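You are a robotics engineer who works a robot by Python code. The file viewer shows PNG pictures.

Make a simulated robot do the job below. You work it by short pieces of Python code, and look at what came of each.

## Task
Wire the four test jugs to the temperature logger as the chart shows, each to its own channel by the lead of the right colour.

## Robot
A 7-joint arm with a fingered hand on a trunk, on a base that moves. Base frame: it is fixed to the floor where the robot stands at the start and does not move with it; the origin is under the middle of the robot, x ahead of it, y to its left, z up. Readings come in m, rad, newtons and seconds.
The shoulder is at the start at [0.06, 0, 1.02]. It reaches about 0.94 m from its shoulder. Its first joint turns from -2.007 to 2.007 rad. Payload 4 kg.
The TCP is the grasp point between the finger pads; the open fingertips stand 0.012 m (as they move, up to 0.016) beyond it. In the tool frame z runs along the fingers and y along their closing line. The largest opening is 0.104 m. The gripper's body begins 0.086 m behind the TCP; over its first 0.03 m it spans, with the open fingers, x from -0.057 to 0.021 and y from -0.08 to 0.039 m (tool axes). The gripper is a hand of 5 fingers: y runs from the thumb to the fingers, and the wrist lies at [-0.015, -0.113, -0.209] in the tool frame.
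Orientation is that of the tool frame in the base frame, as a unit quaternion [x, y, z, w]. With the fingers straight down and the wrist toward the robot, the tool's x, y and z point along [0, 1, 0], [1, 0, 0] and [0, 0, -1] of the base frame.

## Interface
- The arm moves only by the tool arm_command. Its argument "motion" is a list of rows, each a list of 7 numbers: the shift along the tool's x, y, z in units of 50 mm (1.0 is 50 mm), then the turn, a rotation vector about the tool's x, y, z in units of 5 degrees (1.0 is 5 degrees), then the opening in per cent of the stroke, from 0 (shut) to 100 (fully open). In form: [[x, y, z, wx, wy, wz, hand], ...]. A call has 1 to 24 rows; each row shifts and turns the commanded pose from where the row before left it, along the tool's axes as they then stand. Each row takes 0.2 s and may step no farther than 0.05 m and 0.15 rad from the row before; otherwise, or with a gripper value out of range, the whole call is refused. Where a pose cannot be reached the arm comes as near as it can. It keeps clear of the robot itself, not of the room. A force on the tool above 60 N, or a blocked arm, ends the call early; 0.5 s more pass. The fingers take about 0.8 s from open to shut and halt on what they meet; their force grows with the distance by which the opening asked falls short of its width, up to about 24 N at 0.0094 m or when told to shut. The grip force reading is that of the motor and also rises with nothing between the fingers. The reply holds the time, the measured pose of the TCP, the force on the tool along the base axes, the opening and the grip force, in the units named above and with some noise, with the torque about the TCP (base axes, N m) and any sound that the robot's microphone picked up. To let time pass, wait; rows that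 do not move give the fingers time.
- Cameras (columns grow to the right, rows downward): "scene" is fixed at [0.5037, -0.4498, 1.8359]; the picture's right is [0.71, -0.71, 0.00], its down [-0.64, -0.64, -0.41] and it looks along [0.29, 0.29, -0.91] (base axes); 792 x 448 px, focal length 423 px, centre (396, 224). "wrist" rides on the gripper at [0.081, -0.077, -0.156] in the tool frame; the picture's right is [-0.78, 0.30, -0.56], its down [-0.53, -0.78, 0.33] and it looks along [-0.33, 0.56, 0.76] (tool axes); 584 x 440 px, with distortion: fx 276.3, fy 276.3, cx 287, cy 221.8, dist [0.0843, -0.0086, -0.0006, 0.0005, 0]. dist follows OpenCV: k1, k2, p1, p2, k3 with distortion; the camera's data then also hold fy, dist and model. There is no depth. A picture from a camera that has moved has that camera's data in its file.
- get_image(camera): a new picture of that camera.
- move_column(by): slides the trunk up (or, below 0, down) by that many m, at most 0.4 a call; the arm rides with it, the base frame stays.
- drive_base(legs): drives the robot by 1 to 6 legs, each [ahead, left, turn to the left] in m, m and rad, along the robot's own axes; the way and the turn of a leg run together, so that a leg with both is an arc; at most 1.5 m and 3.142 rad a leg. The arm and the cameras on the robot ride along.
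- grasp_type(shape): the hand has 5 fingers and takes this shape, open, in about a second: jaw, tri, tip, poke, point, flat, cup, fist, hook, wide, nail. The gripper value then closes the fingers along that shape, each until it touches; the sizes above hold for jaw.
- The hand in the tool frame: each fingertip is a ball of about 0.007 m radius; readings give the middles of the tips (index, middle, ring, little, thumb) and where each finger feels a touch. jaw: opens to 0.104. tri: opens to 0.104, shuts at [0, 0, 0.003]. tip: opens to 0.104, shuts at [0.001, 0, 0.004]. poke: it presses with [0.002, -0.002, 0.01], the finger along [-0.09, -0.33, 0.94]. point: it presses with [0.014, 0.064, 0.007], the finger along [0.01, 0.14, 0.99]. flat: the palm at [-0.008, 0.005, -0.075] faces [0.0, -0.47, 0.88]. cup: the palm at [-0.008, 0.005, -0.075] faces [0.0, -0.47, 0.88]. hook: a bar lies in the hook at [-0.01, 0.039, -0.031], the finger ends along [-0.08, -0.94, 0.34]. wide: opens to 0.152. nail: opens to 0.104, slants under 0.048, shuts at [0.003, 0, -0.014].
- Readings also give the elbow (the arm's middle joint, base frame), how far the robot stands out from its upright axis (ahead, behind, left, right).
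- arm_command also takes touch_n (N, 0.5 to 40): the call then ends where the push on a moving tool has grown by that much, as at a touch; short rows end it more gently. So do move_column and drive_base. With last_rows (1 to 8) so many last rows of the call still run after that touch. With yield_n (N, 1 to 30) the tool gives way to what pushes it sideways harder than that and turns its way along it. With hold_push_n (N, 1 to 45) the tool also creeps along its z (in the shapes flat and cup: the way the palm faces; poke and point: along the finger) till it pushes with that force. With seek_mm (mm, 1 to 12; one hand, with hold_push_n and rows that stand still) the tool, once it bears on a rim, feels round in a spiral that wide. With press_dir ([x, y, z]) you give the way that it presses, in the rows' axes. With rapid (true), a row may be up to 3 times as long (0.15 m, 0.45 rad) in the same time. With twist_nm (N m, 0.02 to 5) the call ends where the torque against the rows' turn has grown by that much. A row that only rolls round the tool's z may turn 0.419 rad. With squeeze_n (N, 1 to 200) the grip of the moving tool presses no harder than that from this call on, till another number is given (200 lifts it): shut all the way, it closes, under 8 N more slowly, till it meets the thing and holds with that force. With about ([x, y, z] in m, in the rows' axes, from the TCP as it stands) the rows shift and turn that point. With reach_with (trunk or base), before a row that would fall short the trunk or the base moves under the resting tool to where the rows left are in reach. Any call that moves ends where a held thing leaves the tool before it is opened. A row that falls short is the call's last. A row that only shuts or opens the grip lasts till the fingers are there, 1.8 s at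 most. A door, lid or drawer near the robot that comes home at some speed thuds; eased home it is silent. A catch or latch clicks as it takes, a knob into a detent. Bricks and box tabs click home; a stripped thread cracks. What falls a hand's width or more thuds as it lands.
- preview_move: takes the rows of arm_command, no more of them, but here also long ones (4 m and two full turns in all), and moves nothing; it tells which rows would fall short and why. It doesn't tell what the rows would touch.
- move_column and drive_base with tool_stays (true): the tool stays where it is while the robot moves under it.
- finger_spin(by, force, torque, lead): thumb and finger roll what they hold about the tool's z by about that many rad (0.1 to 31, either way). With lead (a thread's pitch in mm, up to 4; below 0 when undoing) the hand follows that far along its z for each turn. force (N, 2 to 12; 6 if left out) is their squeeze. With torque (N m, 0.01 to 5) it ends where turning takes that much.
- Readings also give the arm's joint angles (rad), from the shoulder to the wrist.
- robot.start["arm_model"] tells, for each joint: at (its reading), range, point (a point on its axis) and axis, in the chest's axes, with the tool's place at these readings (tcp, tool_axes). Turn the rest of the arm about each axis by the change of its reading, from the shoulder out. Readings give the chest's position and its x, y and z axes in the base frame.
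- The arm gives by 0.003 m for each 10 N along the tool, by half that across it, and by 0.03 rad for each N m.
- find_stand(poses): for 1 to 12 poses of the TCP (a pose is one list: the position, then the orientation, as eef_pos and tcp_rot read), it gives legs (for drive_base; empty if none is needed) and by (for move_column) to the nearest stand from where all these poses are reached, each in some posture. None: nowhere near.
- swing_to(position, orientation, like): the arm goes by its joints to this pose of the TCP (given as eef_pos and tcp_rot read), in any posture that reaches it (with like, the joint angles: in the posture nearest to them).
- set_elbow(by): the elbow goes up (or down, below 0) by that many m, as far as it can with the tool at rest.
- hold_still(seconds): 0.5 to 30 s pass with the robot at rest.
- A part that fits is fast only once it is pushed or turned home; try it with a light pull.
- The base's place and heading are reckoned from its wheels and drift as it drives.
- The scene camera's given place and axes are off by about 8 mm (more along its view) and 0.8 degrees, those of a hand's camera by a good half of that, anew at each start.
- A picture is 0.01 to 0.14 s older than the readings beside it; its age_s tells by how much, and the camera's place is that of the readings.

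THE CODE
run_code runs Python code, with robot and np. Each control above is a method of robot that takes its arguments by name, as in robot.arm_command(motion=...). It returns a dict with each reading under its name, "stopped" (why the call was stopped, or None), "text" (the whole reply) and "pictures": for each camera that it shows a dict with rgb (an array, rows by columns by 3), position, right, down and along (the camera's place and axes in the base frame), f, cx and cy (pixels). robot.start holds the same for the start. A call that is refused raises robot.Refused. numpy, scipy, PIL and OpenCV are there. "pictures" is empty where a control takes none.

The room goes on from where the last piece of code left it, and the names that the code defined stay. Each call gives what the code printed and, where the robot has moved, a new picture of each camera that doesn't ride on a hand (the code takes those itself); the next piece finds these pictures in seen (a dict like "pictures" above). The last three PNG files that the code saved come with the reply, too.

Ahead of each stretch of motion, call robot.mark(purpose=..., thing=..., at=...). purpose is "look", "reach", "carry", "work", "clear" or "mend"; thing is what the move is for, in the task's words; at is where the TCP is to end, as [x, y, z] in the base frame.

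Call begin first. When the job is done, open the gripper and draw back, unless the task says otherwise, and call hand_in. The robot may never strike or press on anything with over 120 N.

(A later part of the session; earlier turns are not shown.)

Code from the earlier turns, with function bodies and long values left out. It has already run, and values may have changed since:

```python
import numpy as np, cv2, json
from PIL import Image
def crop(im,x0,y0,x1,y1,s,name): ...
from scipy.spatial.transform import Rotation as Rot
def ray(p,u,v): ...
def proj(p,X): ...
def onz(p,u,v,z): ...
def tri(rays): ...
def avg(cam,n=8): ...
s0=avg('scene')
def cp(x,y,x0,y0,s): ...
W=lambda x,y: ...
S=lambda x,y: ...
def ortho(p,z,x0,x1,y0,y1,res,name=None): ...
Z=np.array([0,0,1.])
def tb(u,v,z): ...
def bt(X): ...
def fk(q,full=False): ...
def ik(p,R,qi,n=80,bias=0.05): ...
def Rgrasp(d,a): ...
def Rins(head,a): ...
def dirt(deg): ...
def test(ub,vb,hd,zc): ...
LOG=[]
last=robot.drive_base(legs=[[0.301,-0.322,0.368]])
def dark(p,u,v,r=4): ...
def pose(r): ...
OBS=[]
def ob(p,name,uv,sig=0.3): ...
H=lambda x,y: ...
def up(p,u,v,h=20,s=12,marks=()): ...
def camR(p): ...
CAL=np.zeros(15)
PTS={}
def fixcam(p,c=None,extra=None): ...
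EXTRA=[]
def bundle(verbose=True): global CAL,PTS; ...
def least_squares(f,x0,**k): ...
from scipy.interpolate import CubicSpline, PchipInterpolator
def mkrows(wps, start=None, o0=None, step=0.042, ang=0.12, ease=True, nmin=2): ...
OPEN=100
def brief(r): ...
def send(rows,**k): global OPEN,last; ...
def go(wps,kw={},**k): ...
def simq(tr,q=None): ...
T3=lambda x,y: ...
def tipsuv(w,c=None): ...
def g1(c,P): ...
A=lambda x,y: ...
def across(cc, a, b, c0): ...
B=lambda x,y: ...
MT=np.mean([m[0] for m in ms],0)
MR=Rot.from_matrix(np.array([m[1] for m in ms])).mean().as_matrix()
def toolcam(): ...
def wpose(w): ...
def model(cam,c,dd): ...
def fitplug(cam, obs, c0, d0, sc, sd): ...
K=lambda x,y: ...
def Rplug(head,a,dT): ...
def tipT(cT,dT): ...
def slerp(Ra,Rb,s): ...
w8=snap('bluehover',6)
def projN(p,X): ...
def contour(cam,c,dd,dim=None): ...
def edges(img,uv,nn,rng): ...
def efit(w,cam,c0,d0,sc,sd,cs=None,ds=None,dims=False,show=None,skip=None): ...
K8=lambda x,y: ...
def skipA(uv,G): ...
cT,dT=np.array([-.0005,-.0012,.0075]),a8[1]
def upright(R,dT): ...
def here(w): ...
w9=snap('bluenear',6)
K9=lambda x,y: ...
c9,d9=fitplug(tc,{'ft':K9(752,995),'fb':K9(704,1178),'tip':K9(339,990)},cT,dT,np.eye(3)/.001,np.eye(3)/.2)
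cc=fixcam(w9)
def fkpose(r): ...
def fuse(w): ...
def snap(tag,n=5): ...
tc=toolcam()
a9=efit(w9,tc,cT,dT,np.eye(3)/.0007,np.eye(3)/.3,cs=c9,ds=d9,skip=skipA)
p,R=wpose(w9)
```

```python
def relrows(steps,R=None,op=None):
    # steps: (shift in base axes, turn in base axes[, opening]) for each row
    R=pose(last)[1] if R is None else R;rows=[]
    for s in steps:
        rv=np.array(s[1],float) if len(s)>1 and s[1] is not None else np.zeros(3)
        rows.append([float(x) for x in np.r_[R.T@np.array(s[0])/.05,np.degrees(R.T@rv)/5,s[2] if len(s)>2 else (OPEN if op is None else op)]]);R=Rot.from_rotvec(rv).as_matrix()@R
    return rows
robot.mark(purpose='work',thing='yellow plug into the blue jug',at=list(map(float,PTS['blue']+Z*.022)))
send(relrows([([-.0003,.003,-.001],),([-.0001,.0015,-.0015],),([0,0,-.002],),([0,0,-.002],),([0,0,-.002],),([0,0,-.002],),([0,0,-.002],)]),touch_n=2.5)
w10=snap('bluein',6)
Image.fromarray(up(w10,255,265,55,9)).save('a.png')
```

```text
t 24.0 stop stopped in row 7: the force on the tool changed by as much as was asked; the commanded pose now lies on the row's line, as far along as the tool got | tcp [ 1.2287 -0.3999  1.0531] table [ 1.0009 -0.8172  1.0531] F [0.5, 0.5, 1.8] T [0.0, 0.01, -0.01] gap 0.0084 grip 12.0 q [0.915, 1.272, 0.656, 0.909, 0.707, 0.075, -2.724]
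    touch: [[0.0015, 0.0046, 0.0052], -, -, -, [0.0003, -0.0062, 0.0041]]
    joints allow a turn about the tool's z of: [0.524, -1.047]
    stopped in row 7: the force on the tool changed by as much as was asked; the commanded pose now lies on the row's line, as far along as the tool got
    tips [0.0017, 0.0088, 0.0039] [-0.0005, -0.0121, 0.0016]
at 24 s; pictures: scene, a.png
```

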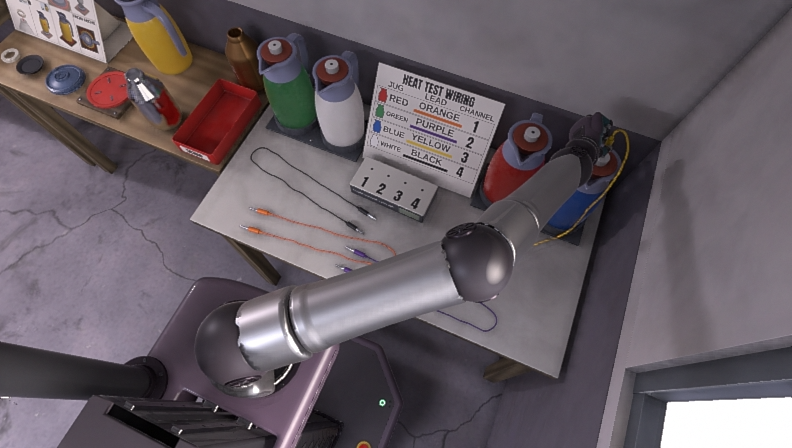

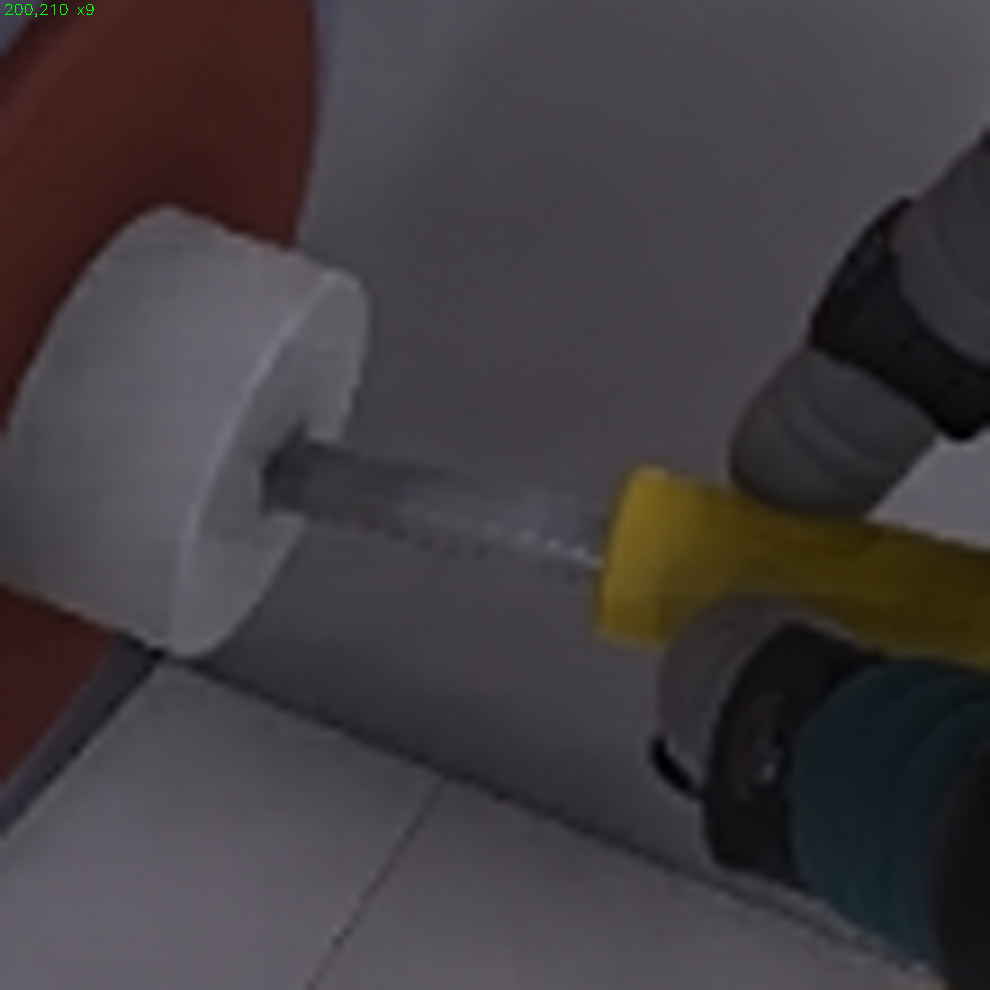

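```python
KK=lambda x,y:cp(x,y,200,210,9)
c10,d10=fitplug(tc,{'ft':KK(641,466),'fb':KK(598,634),'tip':KK(228,468)},cT,dT,np.eye(3)/.0007,np.eye(3)/.1);print(c10,d10)
sk=lambda uv,G: skipA(uv,G)|(G=='tip')|(uv[:,0]<234)
a10=efit(w10,tc,cT,a9[1],np.eye(3)/.0007,np.eye(3)/.05,cs=c10,ds=d10,skip=sk)
p,R=wpose(w10);print('tcp',p,'centre',p+R@a10[0],'tip',p+R@tipT(*a10[:2]),'dir',R@a10[1],'hole',PTS['blue'])
print('hole by ray',onz(fixcam(w10),*KK(280,463),PTS['blue'][2]))
Image.fromarray(a10[3]).save('a.png')
```

```text
res px [-1.  -0.2 -0.7  0.3  1.1 -0. ]
[-0.0015 -0.0006  0.0063] [ 0.9228 -0.1803  0.3406]
  c [-0.0023 -0.0001  0.0074] d [ 0.8674 -0.1048  0.4864] alpha 29.3 yaw -6.0 sd [0.0003 0.0002 0.0005 0.0172 0.0133 0.0269] dim  {np.str_('bodyb'): 0.6, np.str_('bodyt'): 0.05, np.str_('front'): 0.1, np.str_('pinb'): 0.02, np.str_('pint'): -0.01, np.str_('rear'): 0.34}
tcp [ 1.229  -0.4006  1.0533] centre [ 1.2352 -0.405   1.0516] tip [ 1.2308 -0.4109  1.0062] dir [-0.0954 -0.1287 -0.9871] hole [ 1.2318 -0.411   1.0107]
hole by ray [ 1.2207 -0.4078  1.0107]
at 24 s; pictures: a.png
```

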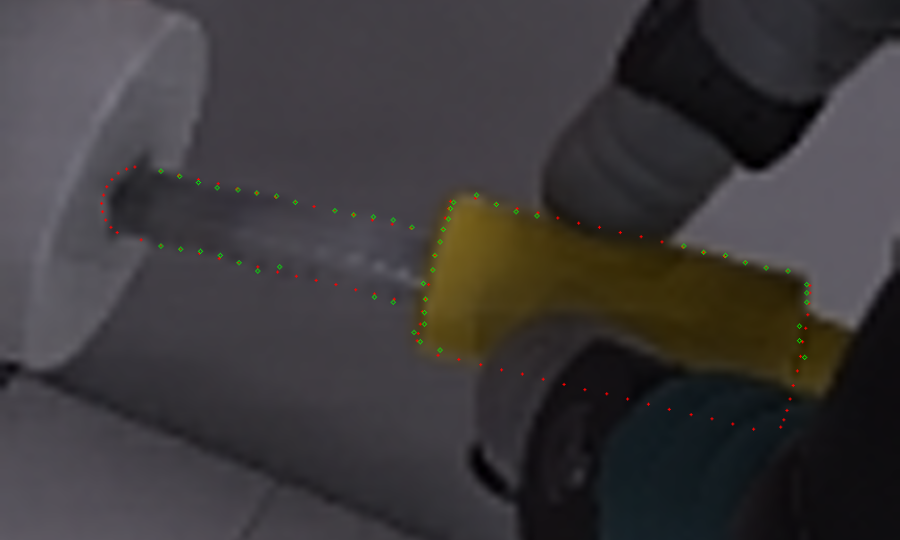

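```python
def dvec(al,yaw,s=1):
    al,yaw=np.radians([al,yaw]);return np.array([s*np.cos(al)*np.cos(yaw),np.sin(yaw),np.sin(al)*np.cos(yaw)])
def swing_steps(p,R,cT,Rn,cn,n):
    # rows that take the plug's centre to cn and the tool to Rn
    st=[];c0=p+R@cT;pp=p;rv=Rot.from_matrix(Rn@R.T).as_rotvec()
    for i in range(1,n+1):
        Rk=Rot.from_rotvec(rv*i/n).as_matrix()@R;pk=c0+(cn-c0)*i/n-Rk@cT;st.append((pk-pp,rv/n));pp=pk
    return st
Rn=upright(R,dvec(31,-2.5));tip=p+R@tipT(*a10[:2]);cen=p+R@a10[0]
cn=np.r_[tip[:2]+[.0005,0],cen[2]-.001]
st=swing_steps(p,R,a10[0],Rn,cn,4)+[([0,0,-.003],)]*5
send(relrows(st,R),touch_n=5)
w11=snap('bluein2',6)
Image.fromarray(up(w11,265,265,55,9)).save('a.png')
```

```text
t 25.9 stop stopped in row 7: the force on the tool changed by as much as was asked; the commanded pose now lies on the row's line, as far along as the tool got | tcp [ 1.224  -0.4074  1.0535] table [ 0.9938 -0.8225  1.0535] F [-0.1, 0.8, 3.8] T [0.01, -0.02, 0.0] gap 0.0083 grip 12.3 q [1.023, 1.34, 0.864, 0.934, 0.473, 0.066, -2.616]
    touch: [[0.0018, 0.0051, 0.0054], -, -, -, [0.0006, -0.0069, 0.0035]]
    joints allow a turn about the tool's z of: [0.524, -1.222]
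    stopped in row 7: the force on the tool changed by as much as was asked; the commanded pose now lies on the row's line, as far along as the tool got
    tips [0.0017, 0.0088, 0.0039] [0.0009, -0.0121, 0.0022]
at 26 s; pictures: scene, a.png
```

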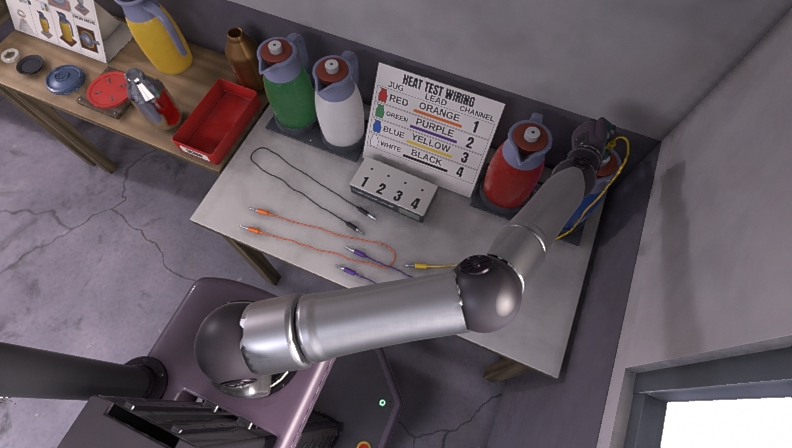

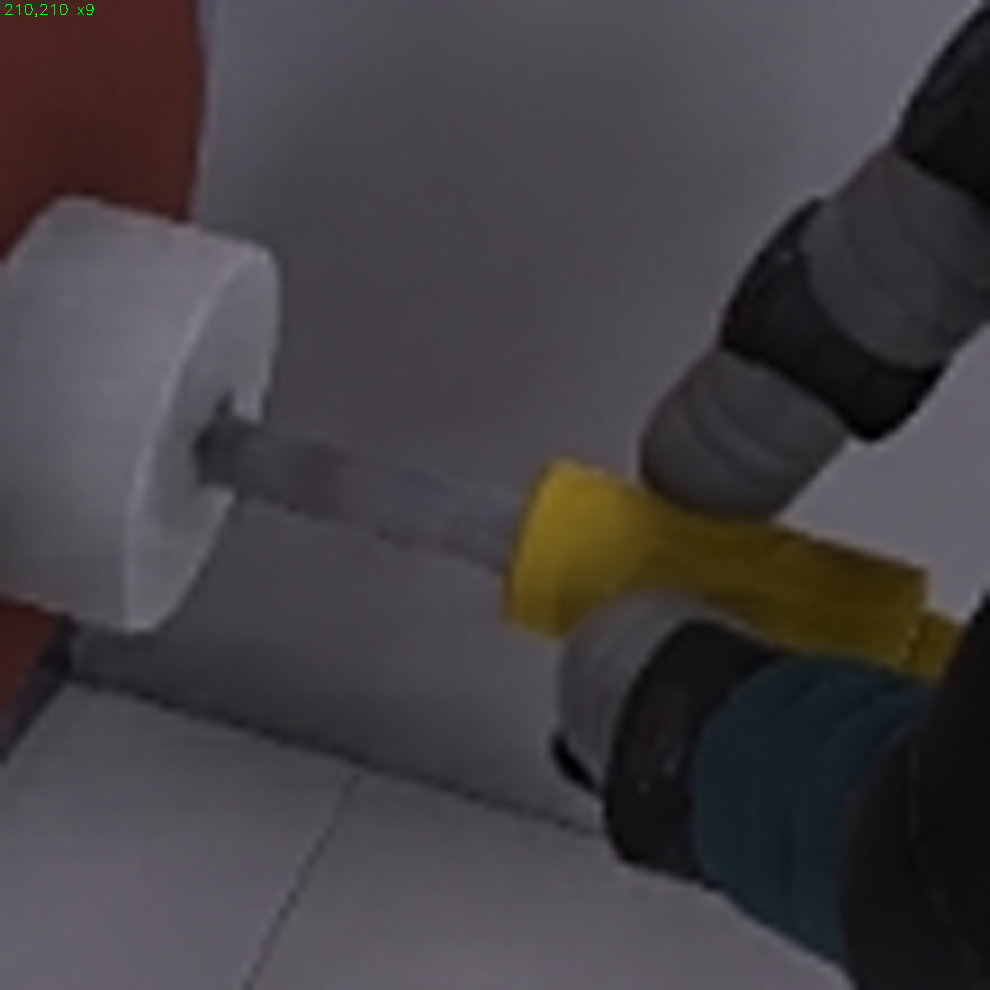

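```python
st=[([0,.0012,0],)]+[([0,0,-.002],)]*7
send(relrows(st),touch_n=6,squeeze_n=20)
w12=snap('bluein3',6)
Image.fromarray(up(w12,265,265,55,9)).save('a.png')
```

```text
t 26.9 stop stopped in row 3: the held thing left the tool; the commanded pose is now the measured one | tcp [ 1.2241 -0.408   1.051 ] table [ 0.9937 -0.8231  1.051 ] F [0.5, -0.4, -0.9] T [0.0, 0.0, 0.02] gap 0.0001 grip 10.6 q [1.025, 1.34, 0.864, 0.935, 0.471, 0.065, -2.616]
    joints allow a turn about the tool's z of: [0.524, -1.222]
    heard: thud
    stopped in row 3: the held thing left the tool; the commanded pose is now the measured one
    tips [0.0018, 0.0052, 0.0049] [-0.0005, -0.0079, 0.0046]
at 27 s; pictures: scene, a.png
```

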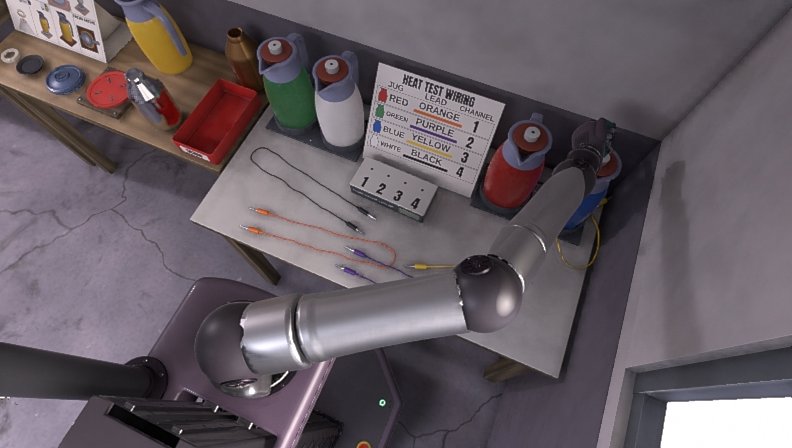

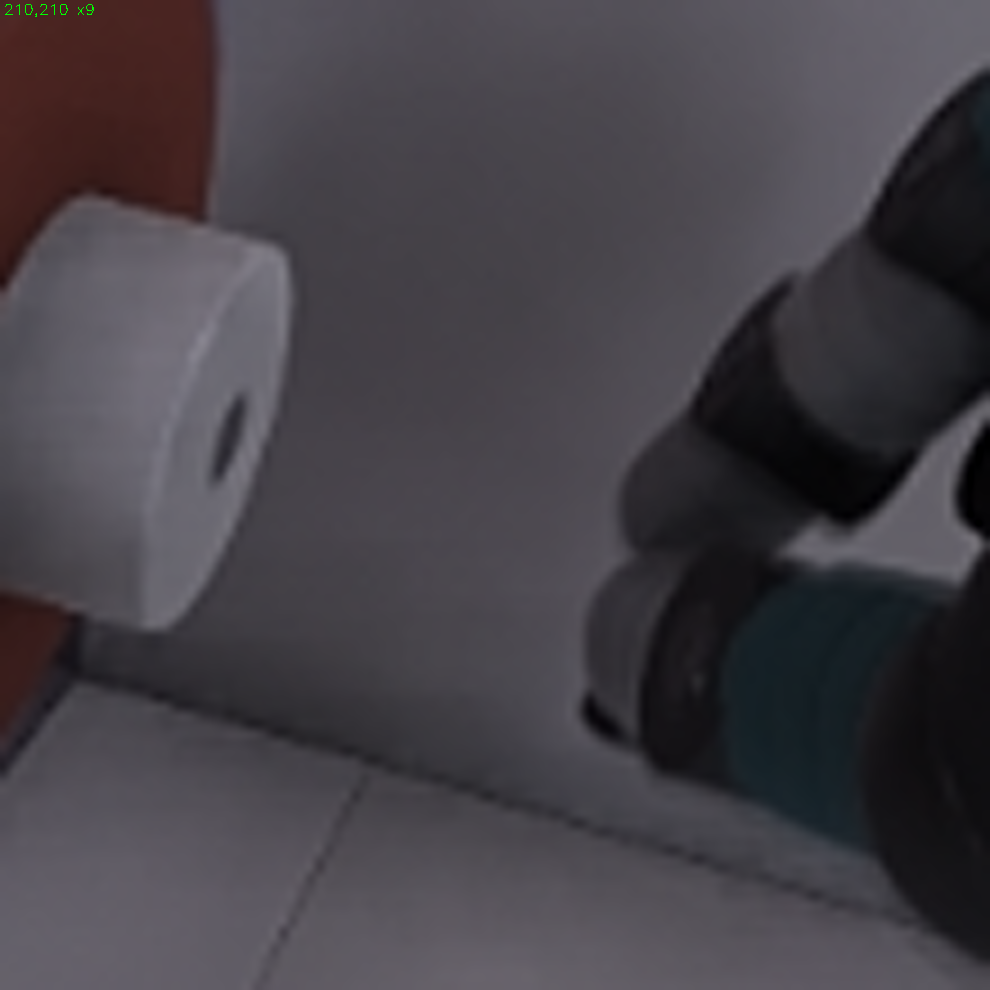

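```python
s=avg('scene',8)
crop(s['rgb'],500,100,680,300,7,'a.png')
crop(np.clip(w12['rgb']*1.6,0,255).astype(np.uint8),0,0,584,440,2,'b.png')
ob(w12,'blue',dark(w12,*cp(229,436,210,210,9),r=8));print(onz(fixcam(w12),*OBS[-1][2],PTS['blue'][2]))
```

```text
[ 1.2363 -0.4114  1.0107]
at 27 s; pictures: a.png, b.png
```

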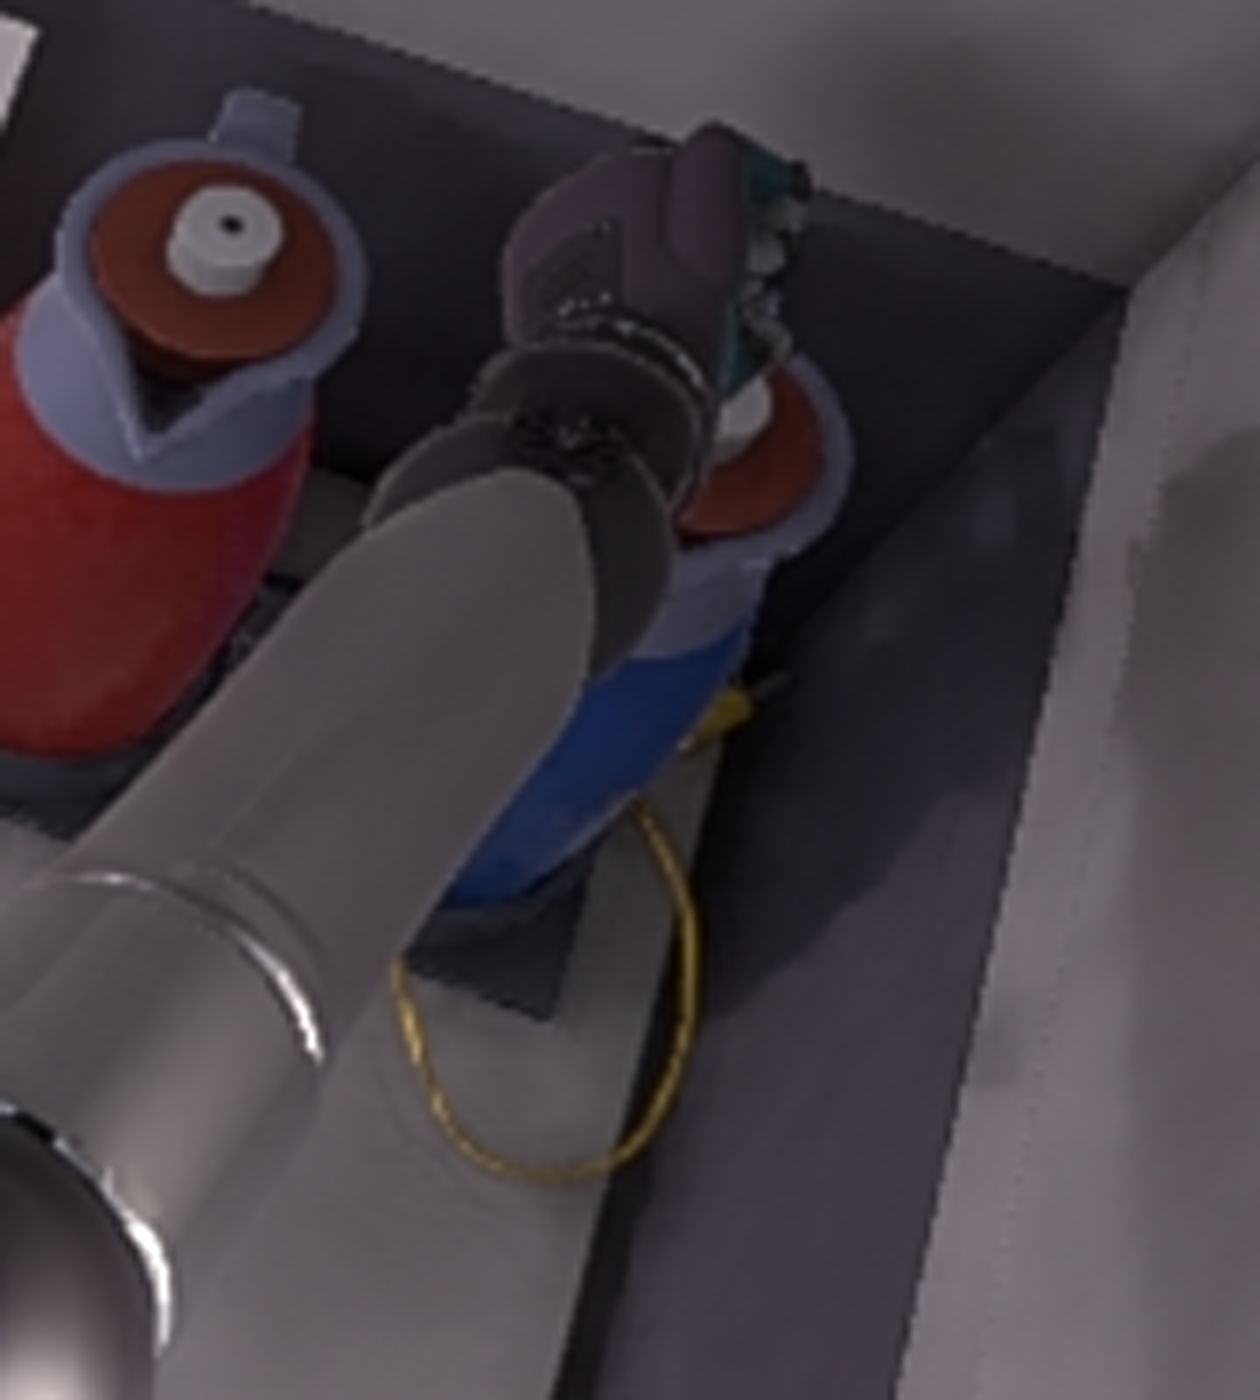

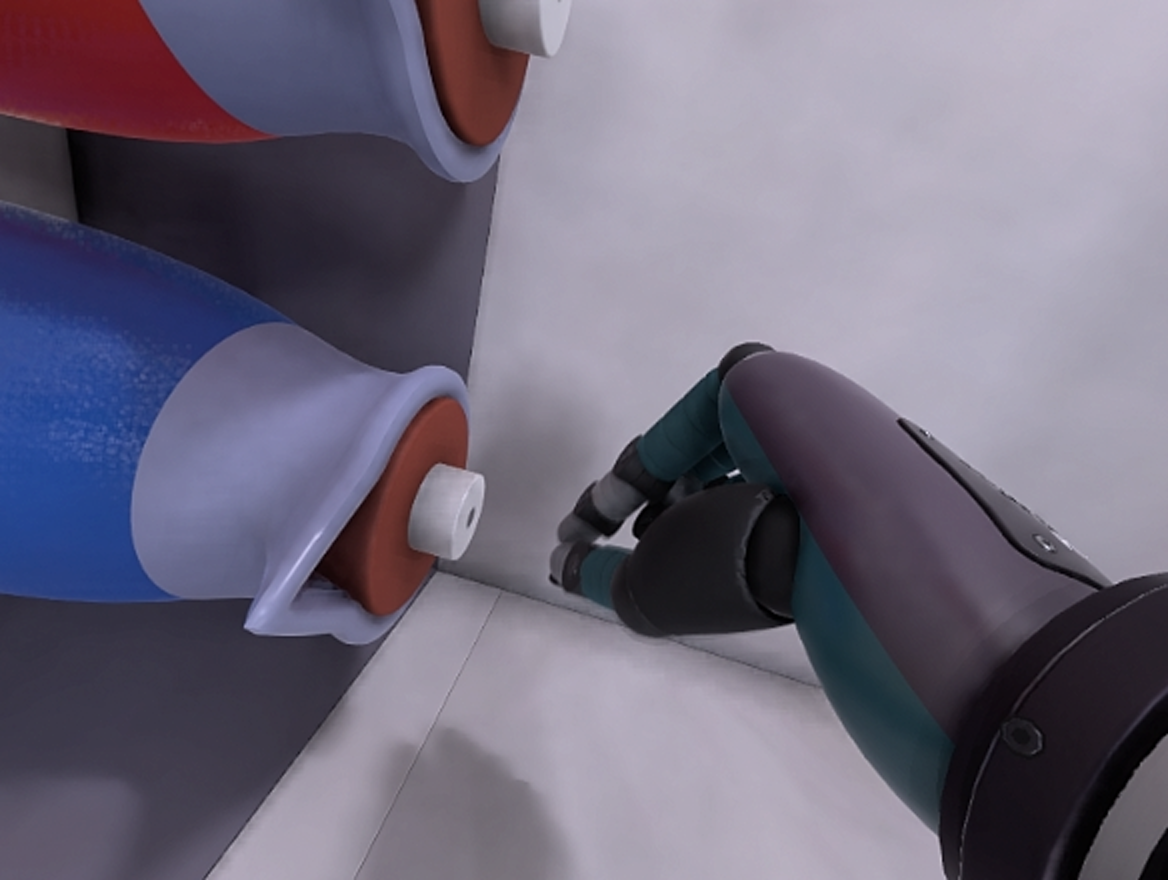

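```python
man={'bluehover':K8(313,554),'bluenear':K9(284,898),'bluein3':cp(229,436,210,210,9)}
for i,o in enumerate(OBS):
    if o[0].get('tag') in man:
        print(o[0]['tag'],o[2],man[o[0]['tag']]);OBS[i]=(o[0],o[1],np.array(man[o[0]['tag']]),.3)
ims=[up(o[0],*o[2],8,12,[o[2]]) for o in OBS if o[1] in('red','blue','green','white')]
while len(ims)%6: ims.append(ims[0]*0)
Image.fromarray(np.vstack([np.hstack(ims[i:i+6]) for i in range(0,len(ims),6)])).save('a.png')
bundle();tc=toolcam()
for w in (w8,w9,w12):
    o=[o for o in OBS if o[0] is w][0];print(onz(fixcam(w),*o[2],PTS['blue'][2]))
K11=lambda x,y:cp(x,y,210,210,9)
c11,d11=fitplug(tc,{'ft':K11(557,459),'fb':K11(504,622),'rt':K11(930,572)},cT,dT,np.eye(3)/.0007,np.eye(3)/.1)
a11=efit(w11,tc,cT,dT,np.eye(3)/.001,np.eye(3)/.1,cs=c11,ds=d11,skip=sk)
for w,a in((w10,a10),(w11,a11)):
    p,R=wpose(w);print('tip',p+R@tipT(*a[:2]),'dir',R@a[1])
e=dict(w11);e['rgb']=np.clip((w11['rgb'].astype(float)-30)*2.5,0,255).astype(np.uint8)
e2=dict(w10);e2['rgb']=np.clip((w10['rgb'].astype(float)-30)*2.5,0,255).astype(np.uint8)
Image.fromarray(np.hstack([up(e2,238,260,22,18),up(e,238,260,22,18)])).save('b.png')
```

```text
bluehover [205.0451 253.9861] (204.28571428571428, 253.71428571428572)
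bluenear [225.6888 251.7417] (222.95, 250.35)
bluein3 [239.6097 259.2714] (235.0, 258.0)
cal [-0.0038  0.0001 -0.0073 -0.001  -0.0046 -0.0031  0.0006 -0.0011 -0.002
 -0.0021  0.0038  0.0003  0.0006 -0.004  -0.0037] 
sd [0.0007 0.0008 0.0009 0.002  0.0013 0.0018 0.0046 0.0043 0.0024 0.0037
 0.0039 0.0031 0.0012 0.0014 0.0023]
bl1 [0.8334 0.002  0.7077] table [ 0.7777 -0.2995  0.7077] sd [0.001  0.0012 0.0007]
bl2 [ 0.7765 -0.0077  0.7078] table [ 0.7211 -0.288   0.7078] sd [0.001  0.0012 0.0007]
blue [ 1.2366 -0.4116  1.0077] table [ 1.004  -0.831   1.0077] sd [0.002  0.0008 0.0009]
green [0.92   0.4073 1.0077] table [1.005  0.047  1.0077] sd [0.0019 0.0029 0.0011]
h1 [0.9342 0.0666 0.756 ] table [ 0.8951 -0.2757  0.756 ] sd [0.001  0.0012 0.0008]
h2 [0.9519 0.0147 0.756 ] table [ 0.8927 -0.3305  0.756 ] sd [0.001  0.0011 0.0008]
h3 [ 0.9695 -0.0373  0.756 ] table [ 0.8903 -0.3854  0.756 ] sd [0.001  0.001  0.0008]
h4 [ 0.9871 -0.0893  0.756 ] table [ 0.888  -0.4402  0.756 ] sd [0.001  0.0009 0.0008]
pu1 [ 0.7335 -0.0863  0.7082] table [ 0.6527 -0.3457  0.7082] sd [0.001  0.0012 0.0011]
pu2 [ 0.6783 -0.1058  0.7078] table [ 0.5941 -0.3439  0.7078] sd [0.0012 0.0013 0.0008]
red [ 1.1771 -0.2548  1.0077] table [ 1.0053 -0.6632  1.0077] sd [0.0017 0.001  0.001 ]
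white [0.9817 0.2492 1.0077] table [ 1.0054 -0.1227  1.0077] sd [0.0018 0.0024 0.0011]
ye1 [ 0.8827 -0.1934  0.7078] table [ 0.753  -0.4995  0.7078] sd [0.0009 0.0009 0.0006]
ye2 [ 0.8364 -0.2286  0.708 ] table [ 0.6971 -0.5156  0.708 ] sd [0.001  0.001  0.0008]
rms 0.293025671934619 []
[ 1.2367 -0.4116  1.0077]
[ 1.2381 -0.412   1.0077]
[ 1.235  -0.4113  1.0077]
  res px [-0.3 -0.2 -0.2 -0.  -0.2  0.1]
  c [-0.0033 -0.      0.0078] d [ 0.8271 -0.0055  0.5621] alpha 34.2 yaw -0.3 sd [0.0003 0.0003 0.0007 0.0196 0.0153 0.03  ] dim  {np.str_('bodyb'): 0.41, np.str_('bodyt'): 0.02, np.str_('front'): 0.15, np.str_('pinb'): 0.12, np.str_('pint'): 0.2, np.str_('rear'): 0.09}
tip [ 1.2308 -0.4109  1.0062] dir [-0.0954 -0.1287 -0.9871]
tip [ 1.2343 -0.4116  1.0068] dir [ 0.0699 -0.0048 -0.9975]
at 27 s; pictures: a.png, b.png
```

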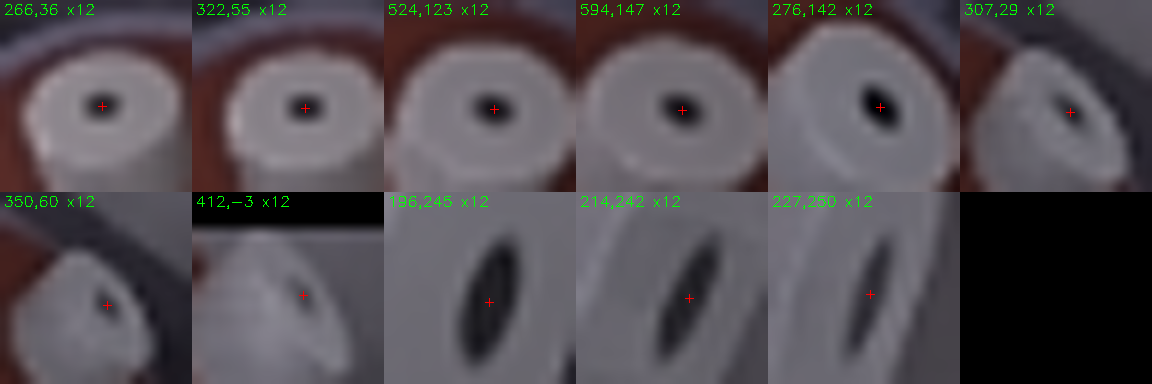

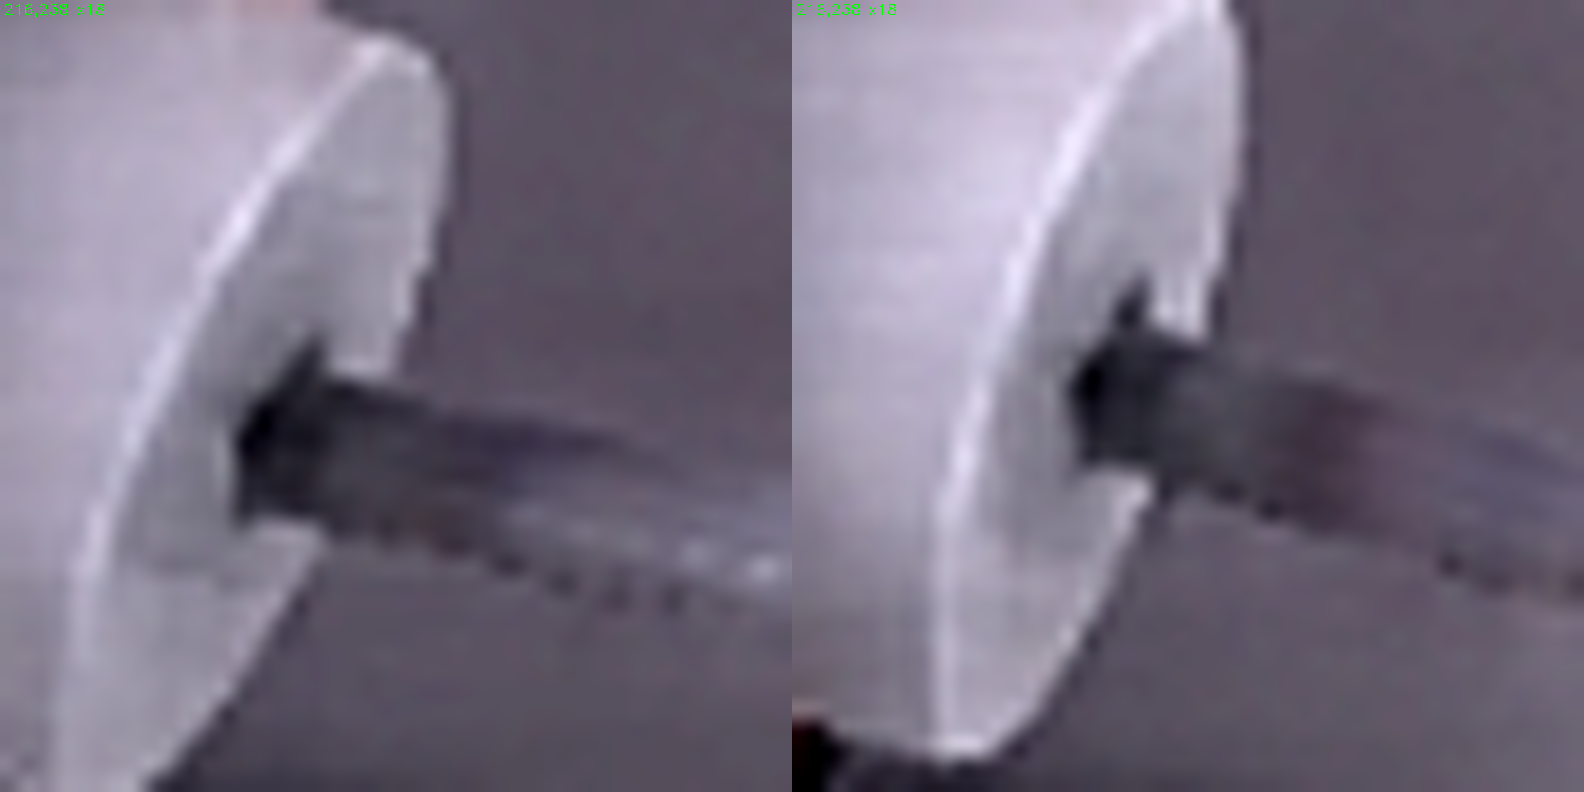

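```python
def Rdown(head):
    y=dirt(head);z=-Z;return np.stack([np.cross(y,z),y,z],1)
p,R=pose(last);Rd=Rdown(-40)
wps=[(tb(.90,-.80,1.065),slerp(R,Rd,.25),20),(tb(.79,-.81,.97),slerp(R,Rd,.8),40),(tb(.78,-.82,.88),Rd,45)]
rows,tr=mkrows(wps);print(len(rows),robot.preview_move(motion=rows)['text'])
for (q,e_),(pp,RR) in list(zip(simq(tr),tr))[::2]: print(np.round(q,2),round(e_,4),'tcp',np.round(bt(pp),3),'cam',np.round(bt(pp+RR@MT),3))
# the right wall, from the corner line of the two walls
cs=fixcam(s0)
a=ray(cs,*cp(1128,288,500,100,7));b=ray(fixcam(w8),*K8(380,793));X,e=tri([a,b]);print('corner of the dado',bt(X),e)
for uv in((558,378),(608,196)): print(bt(onz(cs,*uv,.701)))
print('plug',bt(onz(cs,*cp(722,717,500,100,7),.708)))
```

```text
14 every row is in reach
fingertips at the last pose, as now bent (base frame): [[1.028, -0.481, 0.877], [1.019, -0.488, 0.931], [1.01, -0.503, 0.94], [1.005, -0.513, 0.946], [1.018, -0.481, 0.878]]
[ 1.06  1.31  0.88  1.02  0.48  0.01 -2.57] 0.0 tcp [ 0.978 -0.819  1.055] cam [ 0.819 -0.713  1.066]
[ 1.18  1.18  0.9   1.29  0.57 -0.17 -2.42] 0.0 tcp [ 0.92  -0.804  1.064] cam [ 0.781 -0.676  1.094]
[ 1.22  1.08  0.87  1.43  0.73 -0.26 -2.27] 0.0 tcp [ 0.876 -0.798  1.061] cam [ 0.762 -0.653  1.115]
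[ 1.25  1.04  0.83  1.5   0.88 -0.31 -2.15] 0.0 tcp [ 0.837 -0.798  1.041] cam [ 0.75  -0.647  1.12 ]
[ 1.26  1.05  0.77  1.51  1.03 -0.32 -2.06] 0.0 tcp [ 0.806 -0.803  1.007] cam [ 0.747 -0.654  1.112]
[ 1.22  1.09  0.68  1.45  1.27 -0.31 -2.05] 0.0 tcp [ 0.789 -0.811  0.965] cam [ 0.756 -0.674  1.096]
[ 1.2   1.23  0.65  1.33  1.46 -0.33 -2.07] 0.0 tcp [ 0.781 -0.818  0.899] cam [ 0.77  -0.701  1.05 ]
corner of the dado [ 1.1568 -0.9731  0.9495] [np.float64(5.3275141721584345e-05), np.float64(5.327514172144248e-05)]
[ 0.5503 -0.9519  0.701 ]
[ 1.1234 -0.9604  0.701 ]
plug [ 1.0916 -0.9479  0.708 ]
at 27 s; pictures: scene
```

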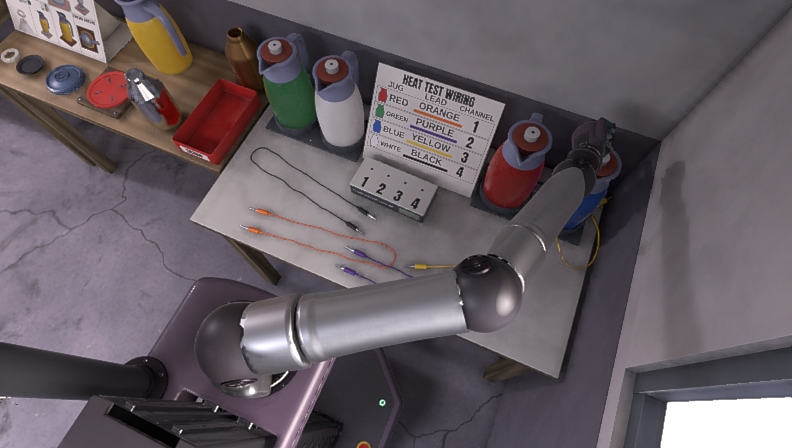

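```python
robot.mark(purpose='mend',thing='cord of the fallen yellow plug',at=list(map(float,wps[-1][0])))
go(wps)
w13=snap('loop',6)
crop(np.clip(w13['rgb']*1.4,0,255).astype(np.uint8),0,0,584,440,3,'a.png')
s=avg('scene',6);crop(s['rgb'],400,130,680,330,5,'b.png')
```

```text
t 30.7 stop None | tcp [ 1.0241 -0.4828  0.881 ] table [ 0.7802 -0.8205  0.881 ] F [-0.3, -1.2, -0.2] T [0.0, 0.01, 0.02] gap 0.0453 grip 0.2 q [1.297, 1.367, 0.843, 1.299, 1.356, -0.464, -2.115]
    joints allow a turn about the tool's z of: [1.92, 0.0]
    tips [0.0003, 0.0293, 0.0049] [-0.0013, -0.0309, 0.0035]
    rows 14 miss mm [ 0.3553 -0.3616  1.    ] deg 0.23
at 31 s; pictures: scene, a.png, b.png
```

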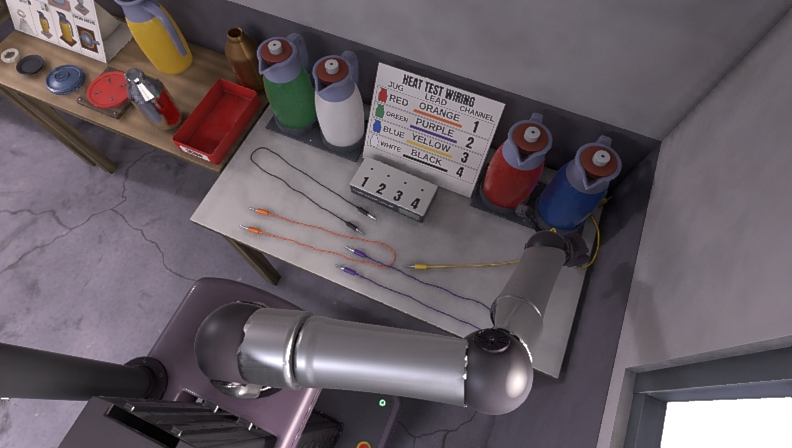

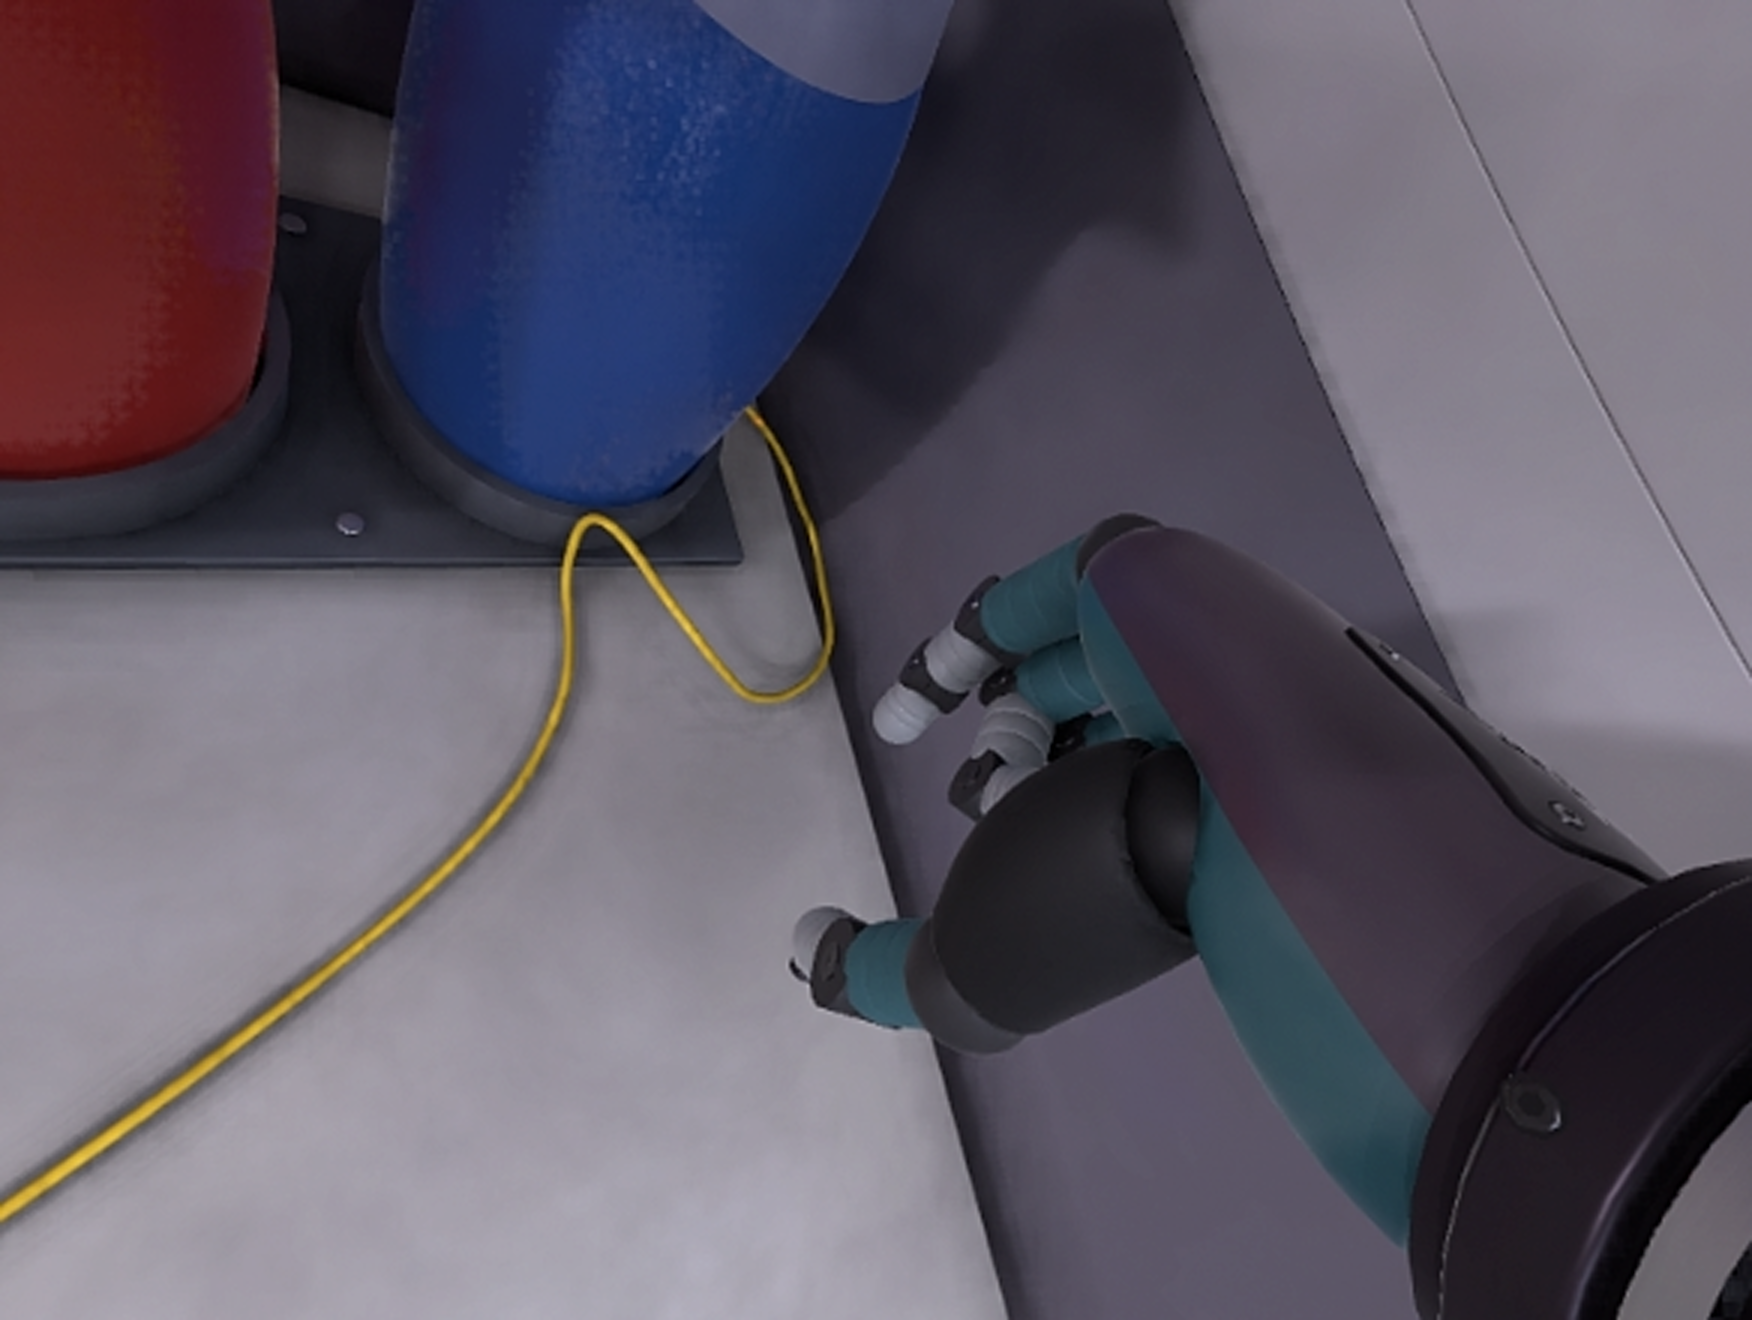

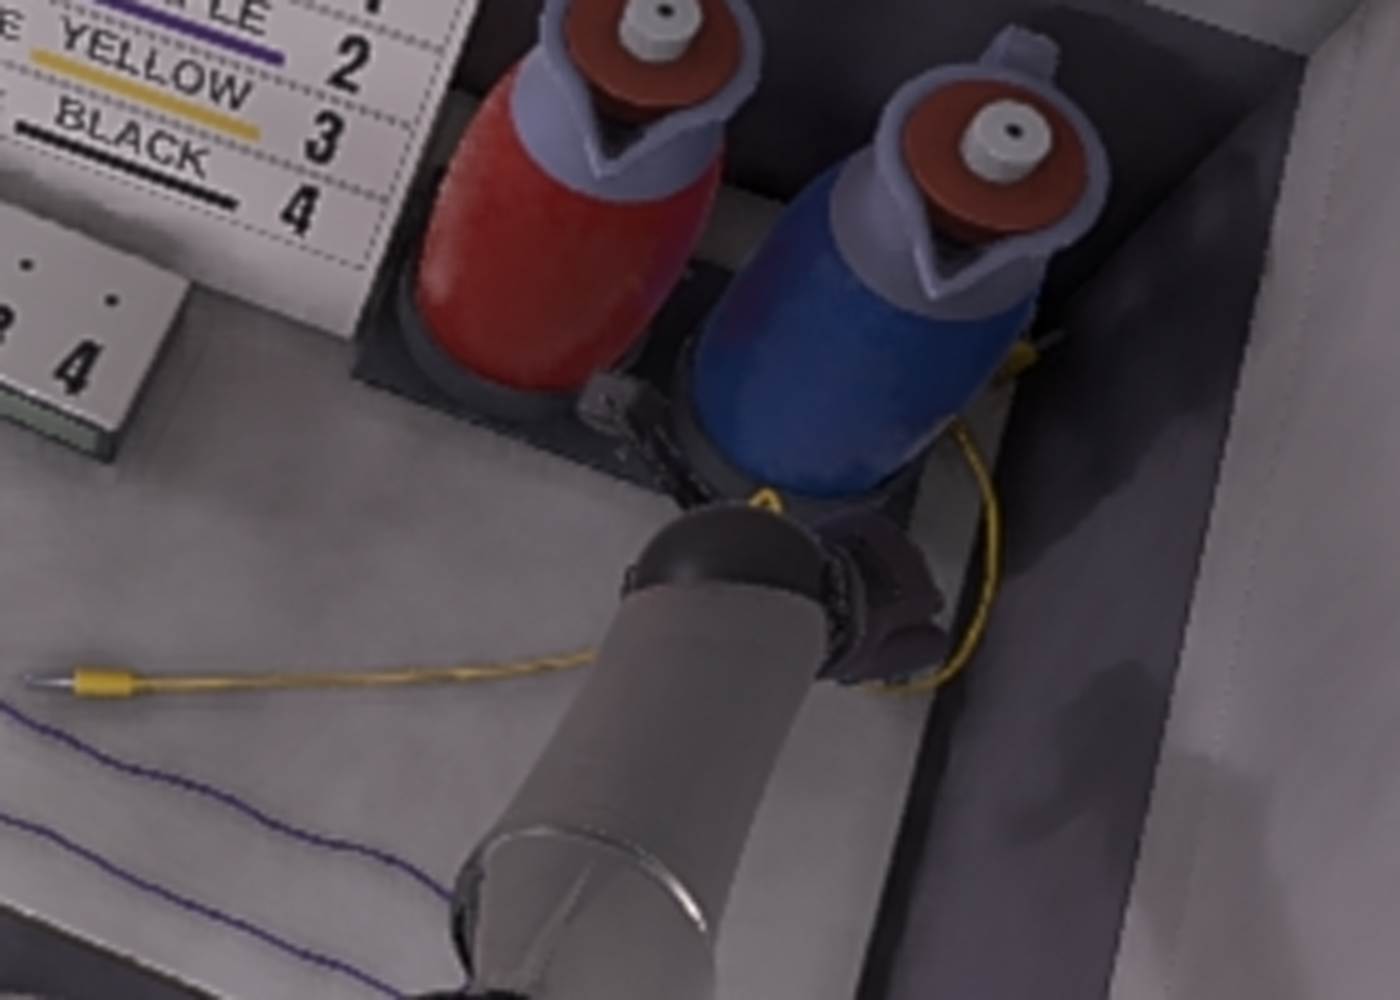

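```python
sc_pts=[cp(*a,500,100,7) for a in[(397,965),(412,1035),(440,1110),(480,1160),(550,1180),(610,1165),(660,1110),(688,1020),(692,930),(670,855),(638,800)]]
sc_pts=[cp(765,494,400,130,5)]+sc_pts
sp=np.array(sc_pts);tt=np.linspace(0,len(sp)-1,300);sp=CubicSpline(np.arange(len(sp)),sp)(tt)
cw=fixcam(w13);cs=fixcam(s0)
for a in [(593,520),(625,540),(660,590),(700,645),(735,685),(765,697),(805,685),(828,640),(822,570),(800,495),(770,435)]:
    rw=ray(cw,*T3(*a));res=[tri([rw,ray(cs,*u)]) for u in sp];e=np.array([r[1][0] for r in res])
    idx=[i for i in range(len(e)) if e[i]<.002 and e[i]<=e[max(i-1,0)] and e[i]<=e[min(i+1,len(e)-1)]]
    print(a,[(np.round(bt(res[i][0]),3),round(tt[i],1)) for i in idx],'on table',np.round(bt(onz(cw,*T3(*a),.703)),3))
for a in [(567,590),(567,660),(540,750),(480,835),(350,955),(0,1212)]: print(a,np.round(bt(onz(cw,*T3(*a),.703)),3))
print('plate corner',bt(onz(cw,*T3(742,560),.703)),'B',bt(onz(cs,*cp(103,682,400,130,5),.708)),bt(onz(cs,*cp(25,682,400,130,5),.708)))
```

```text
(593, 520) [(array([ 0.925, -0.824,  0.748]), np.float64(0.0)), (array([ 1.557, -1.337, -0.467]), np.float64(7.4))] on table [ 0.949 -0.843  0.703]
(625, 540) [(array([ 0.904, -0.823,  0.776]), np.float64(0.2)), (array([ 1.309, -1.203, -0.052]), np.float64(7.1))] on table [ 0.939 -0.856  0.703]
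(660, 590) [(array([ 0.891, -0.84 ,  0.758]), np.float64(1.2)), (array([ 1.099, -1.087,  0.257]), np.float64(6.0))] on table [ 0.914 -0.867  0.703]
(700, 645) [(array([ 0.868, -0.853,  0.754]), np.float64(2.1)), (array([ 0.944, -0.976,  0.523]), np.float64(4.8))] on table [ 0.885 -0.88   0.703]
(735, 685) [(array([ 0.852, -0.868,  0.747]), np.float64(2.8)), (array([ 0.874, -0.916,  0.663]), np.float64(4.1))] on table [ 0.864 -0.893  0.703]
(765, 697) [(array([ 0.835, -0.856,  0.787]), np.float64(2.7)), (array([ 0.857, -0.911,  0.698]), np.float64(4.3))] on table [ 0.856 -0.908  0.703]
(805, 685) [(array([ 0.82 , -0.827,  0.857]), np.float64(1.9)), (array([ 0.859, -0.932,  0.703]), np.float64(5.1))] on table [ 0.859 -0.932  0.703]
(828, 640) [(array([ 0.82 , -0.808,  0.898]), np.float64(1.0)), (array([ 0.884, -0.957,  0.699]), np.float64(6.3))] on table [ 0.882 -0.954  0.703]
(822, 570) [(array([ 0.823, -0.788,  0.928]), np.float64(0.0)), (array([ 0.926, -0.969,  0.694]), np.float64(7.4))] on table [ 0.922 -0.963  0.703]
(800, 495) [(array([ 0.97 , -0.966,  0.699]), np.float64(8.4))] on table [ 0.967 -0.962  0.703]
(770, 435) [(array([ 1.004, -0.954,  0.702]), np.float64(9.4))] on table [ 1.003 -0.953  0.703]
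(567, 590) [ 0.915 -0.825  0.703]
(567, 660) [ 0.883 -0.818  0.703]
(540, 750) [ 0.847 -0.801  0.703]
(480, 835) [ 0.818 -0.774  0.703]
(350, 955) [ 0.788 -0.731  0.703]
(0, 1212) [ 0.75  -0.656  0.703]
plate corner [ 0.9285 -0.9149  0.703 ] B [ 0.6856 -0.52    0.708 ] [ 0.6682 -0.4798  0.708 ]
at 31 s; pictures: none, as the robot has not moved
```

```python
Rd=Rdown(-48);pt=tb(.862,-.858,.751)
robot.mark(purpose='mend',thing='cord of the fallen yellow plug',at=list(map(float,pt)))
go([(tb(.835,-.845,.81),slerp(pose(last)[1],Rd,.7),36),(pt+Z*.016,Rd,30)],step=.035)
w14=snap('loop2',6)
cc=fixcam(w14)
Image.fromarray(up(w14,260,280,110,5,[proj(cc,pt)]+tipsuv(w14))).save('a.png')
```

```text
t 32.4 stop None | tcp [ 1.1144 -0.4877  0.7661] table [ 0.8626 -0.8577  0.7661] F [0.3, 0.2, -0.1] T [0.0, 0.01, -0.02] gap 0.0309 grip 0.1 q [0.974, 1.778, 0.906, 0.559, 1.567, -0.485, -2.402]
    joints allow a turn about the tool's z of: [0.698, -0.175]
    tips [0.0001, 0.0228, 0.0043] [0.0003, -0.0233, 0.0026]
    rows 5 miss mm [ 0.463   0.5134 -0.9   ] deg 0.27
at 32 s; pictures: scene, a.png
```

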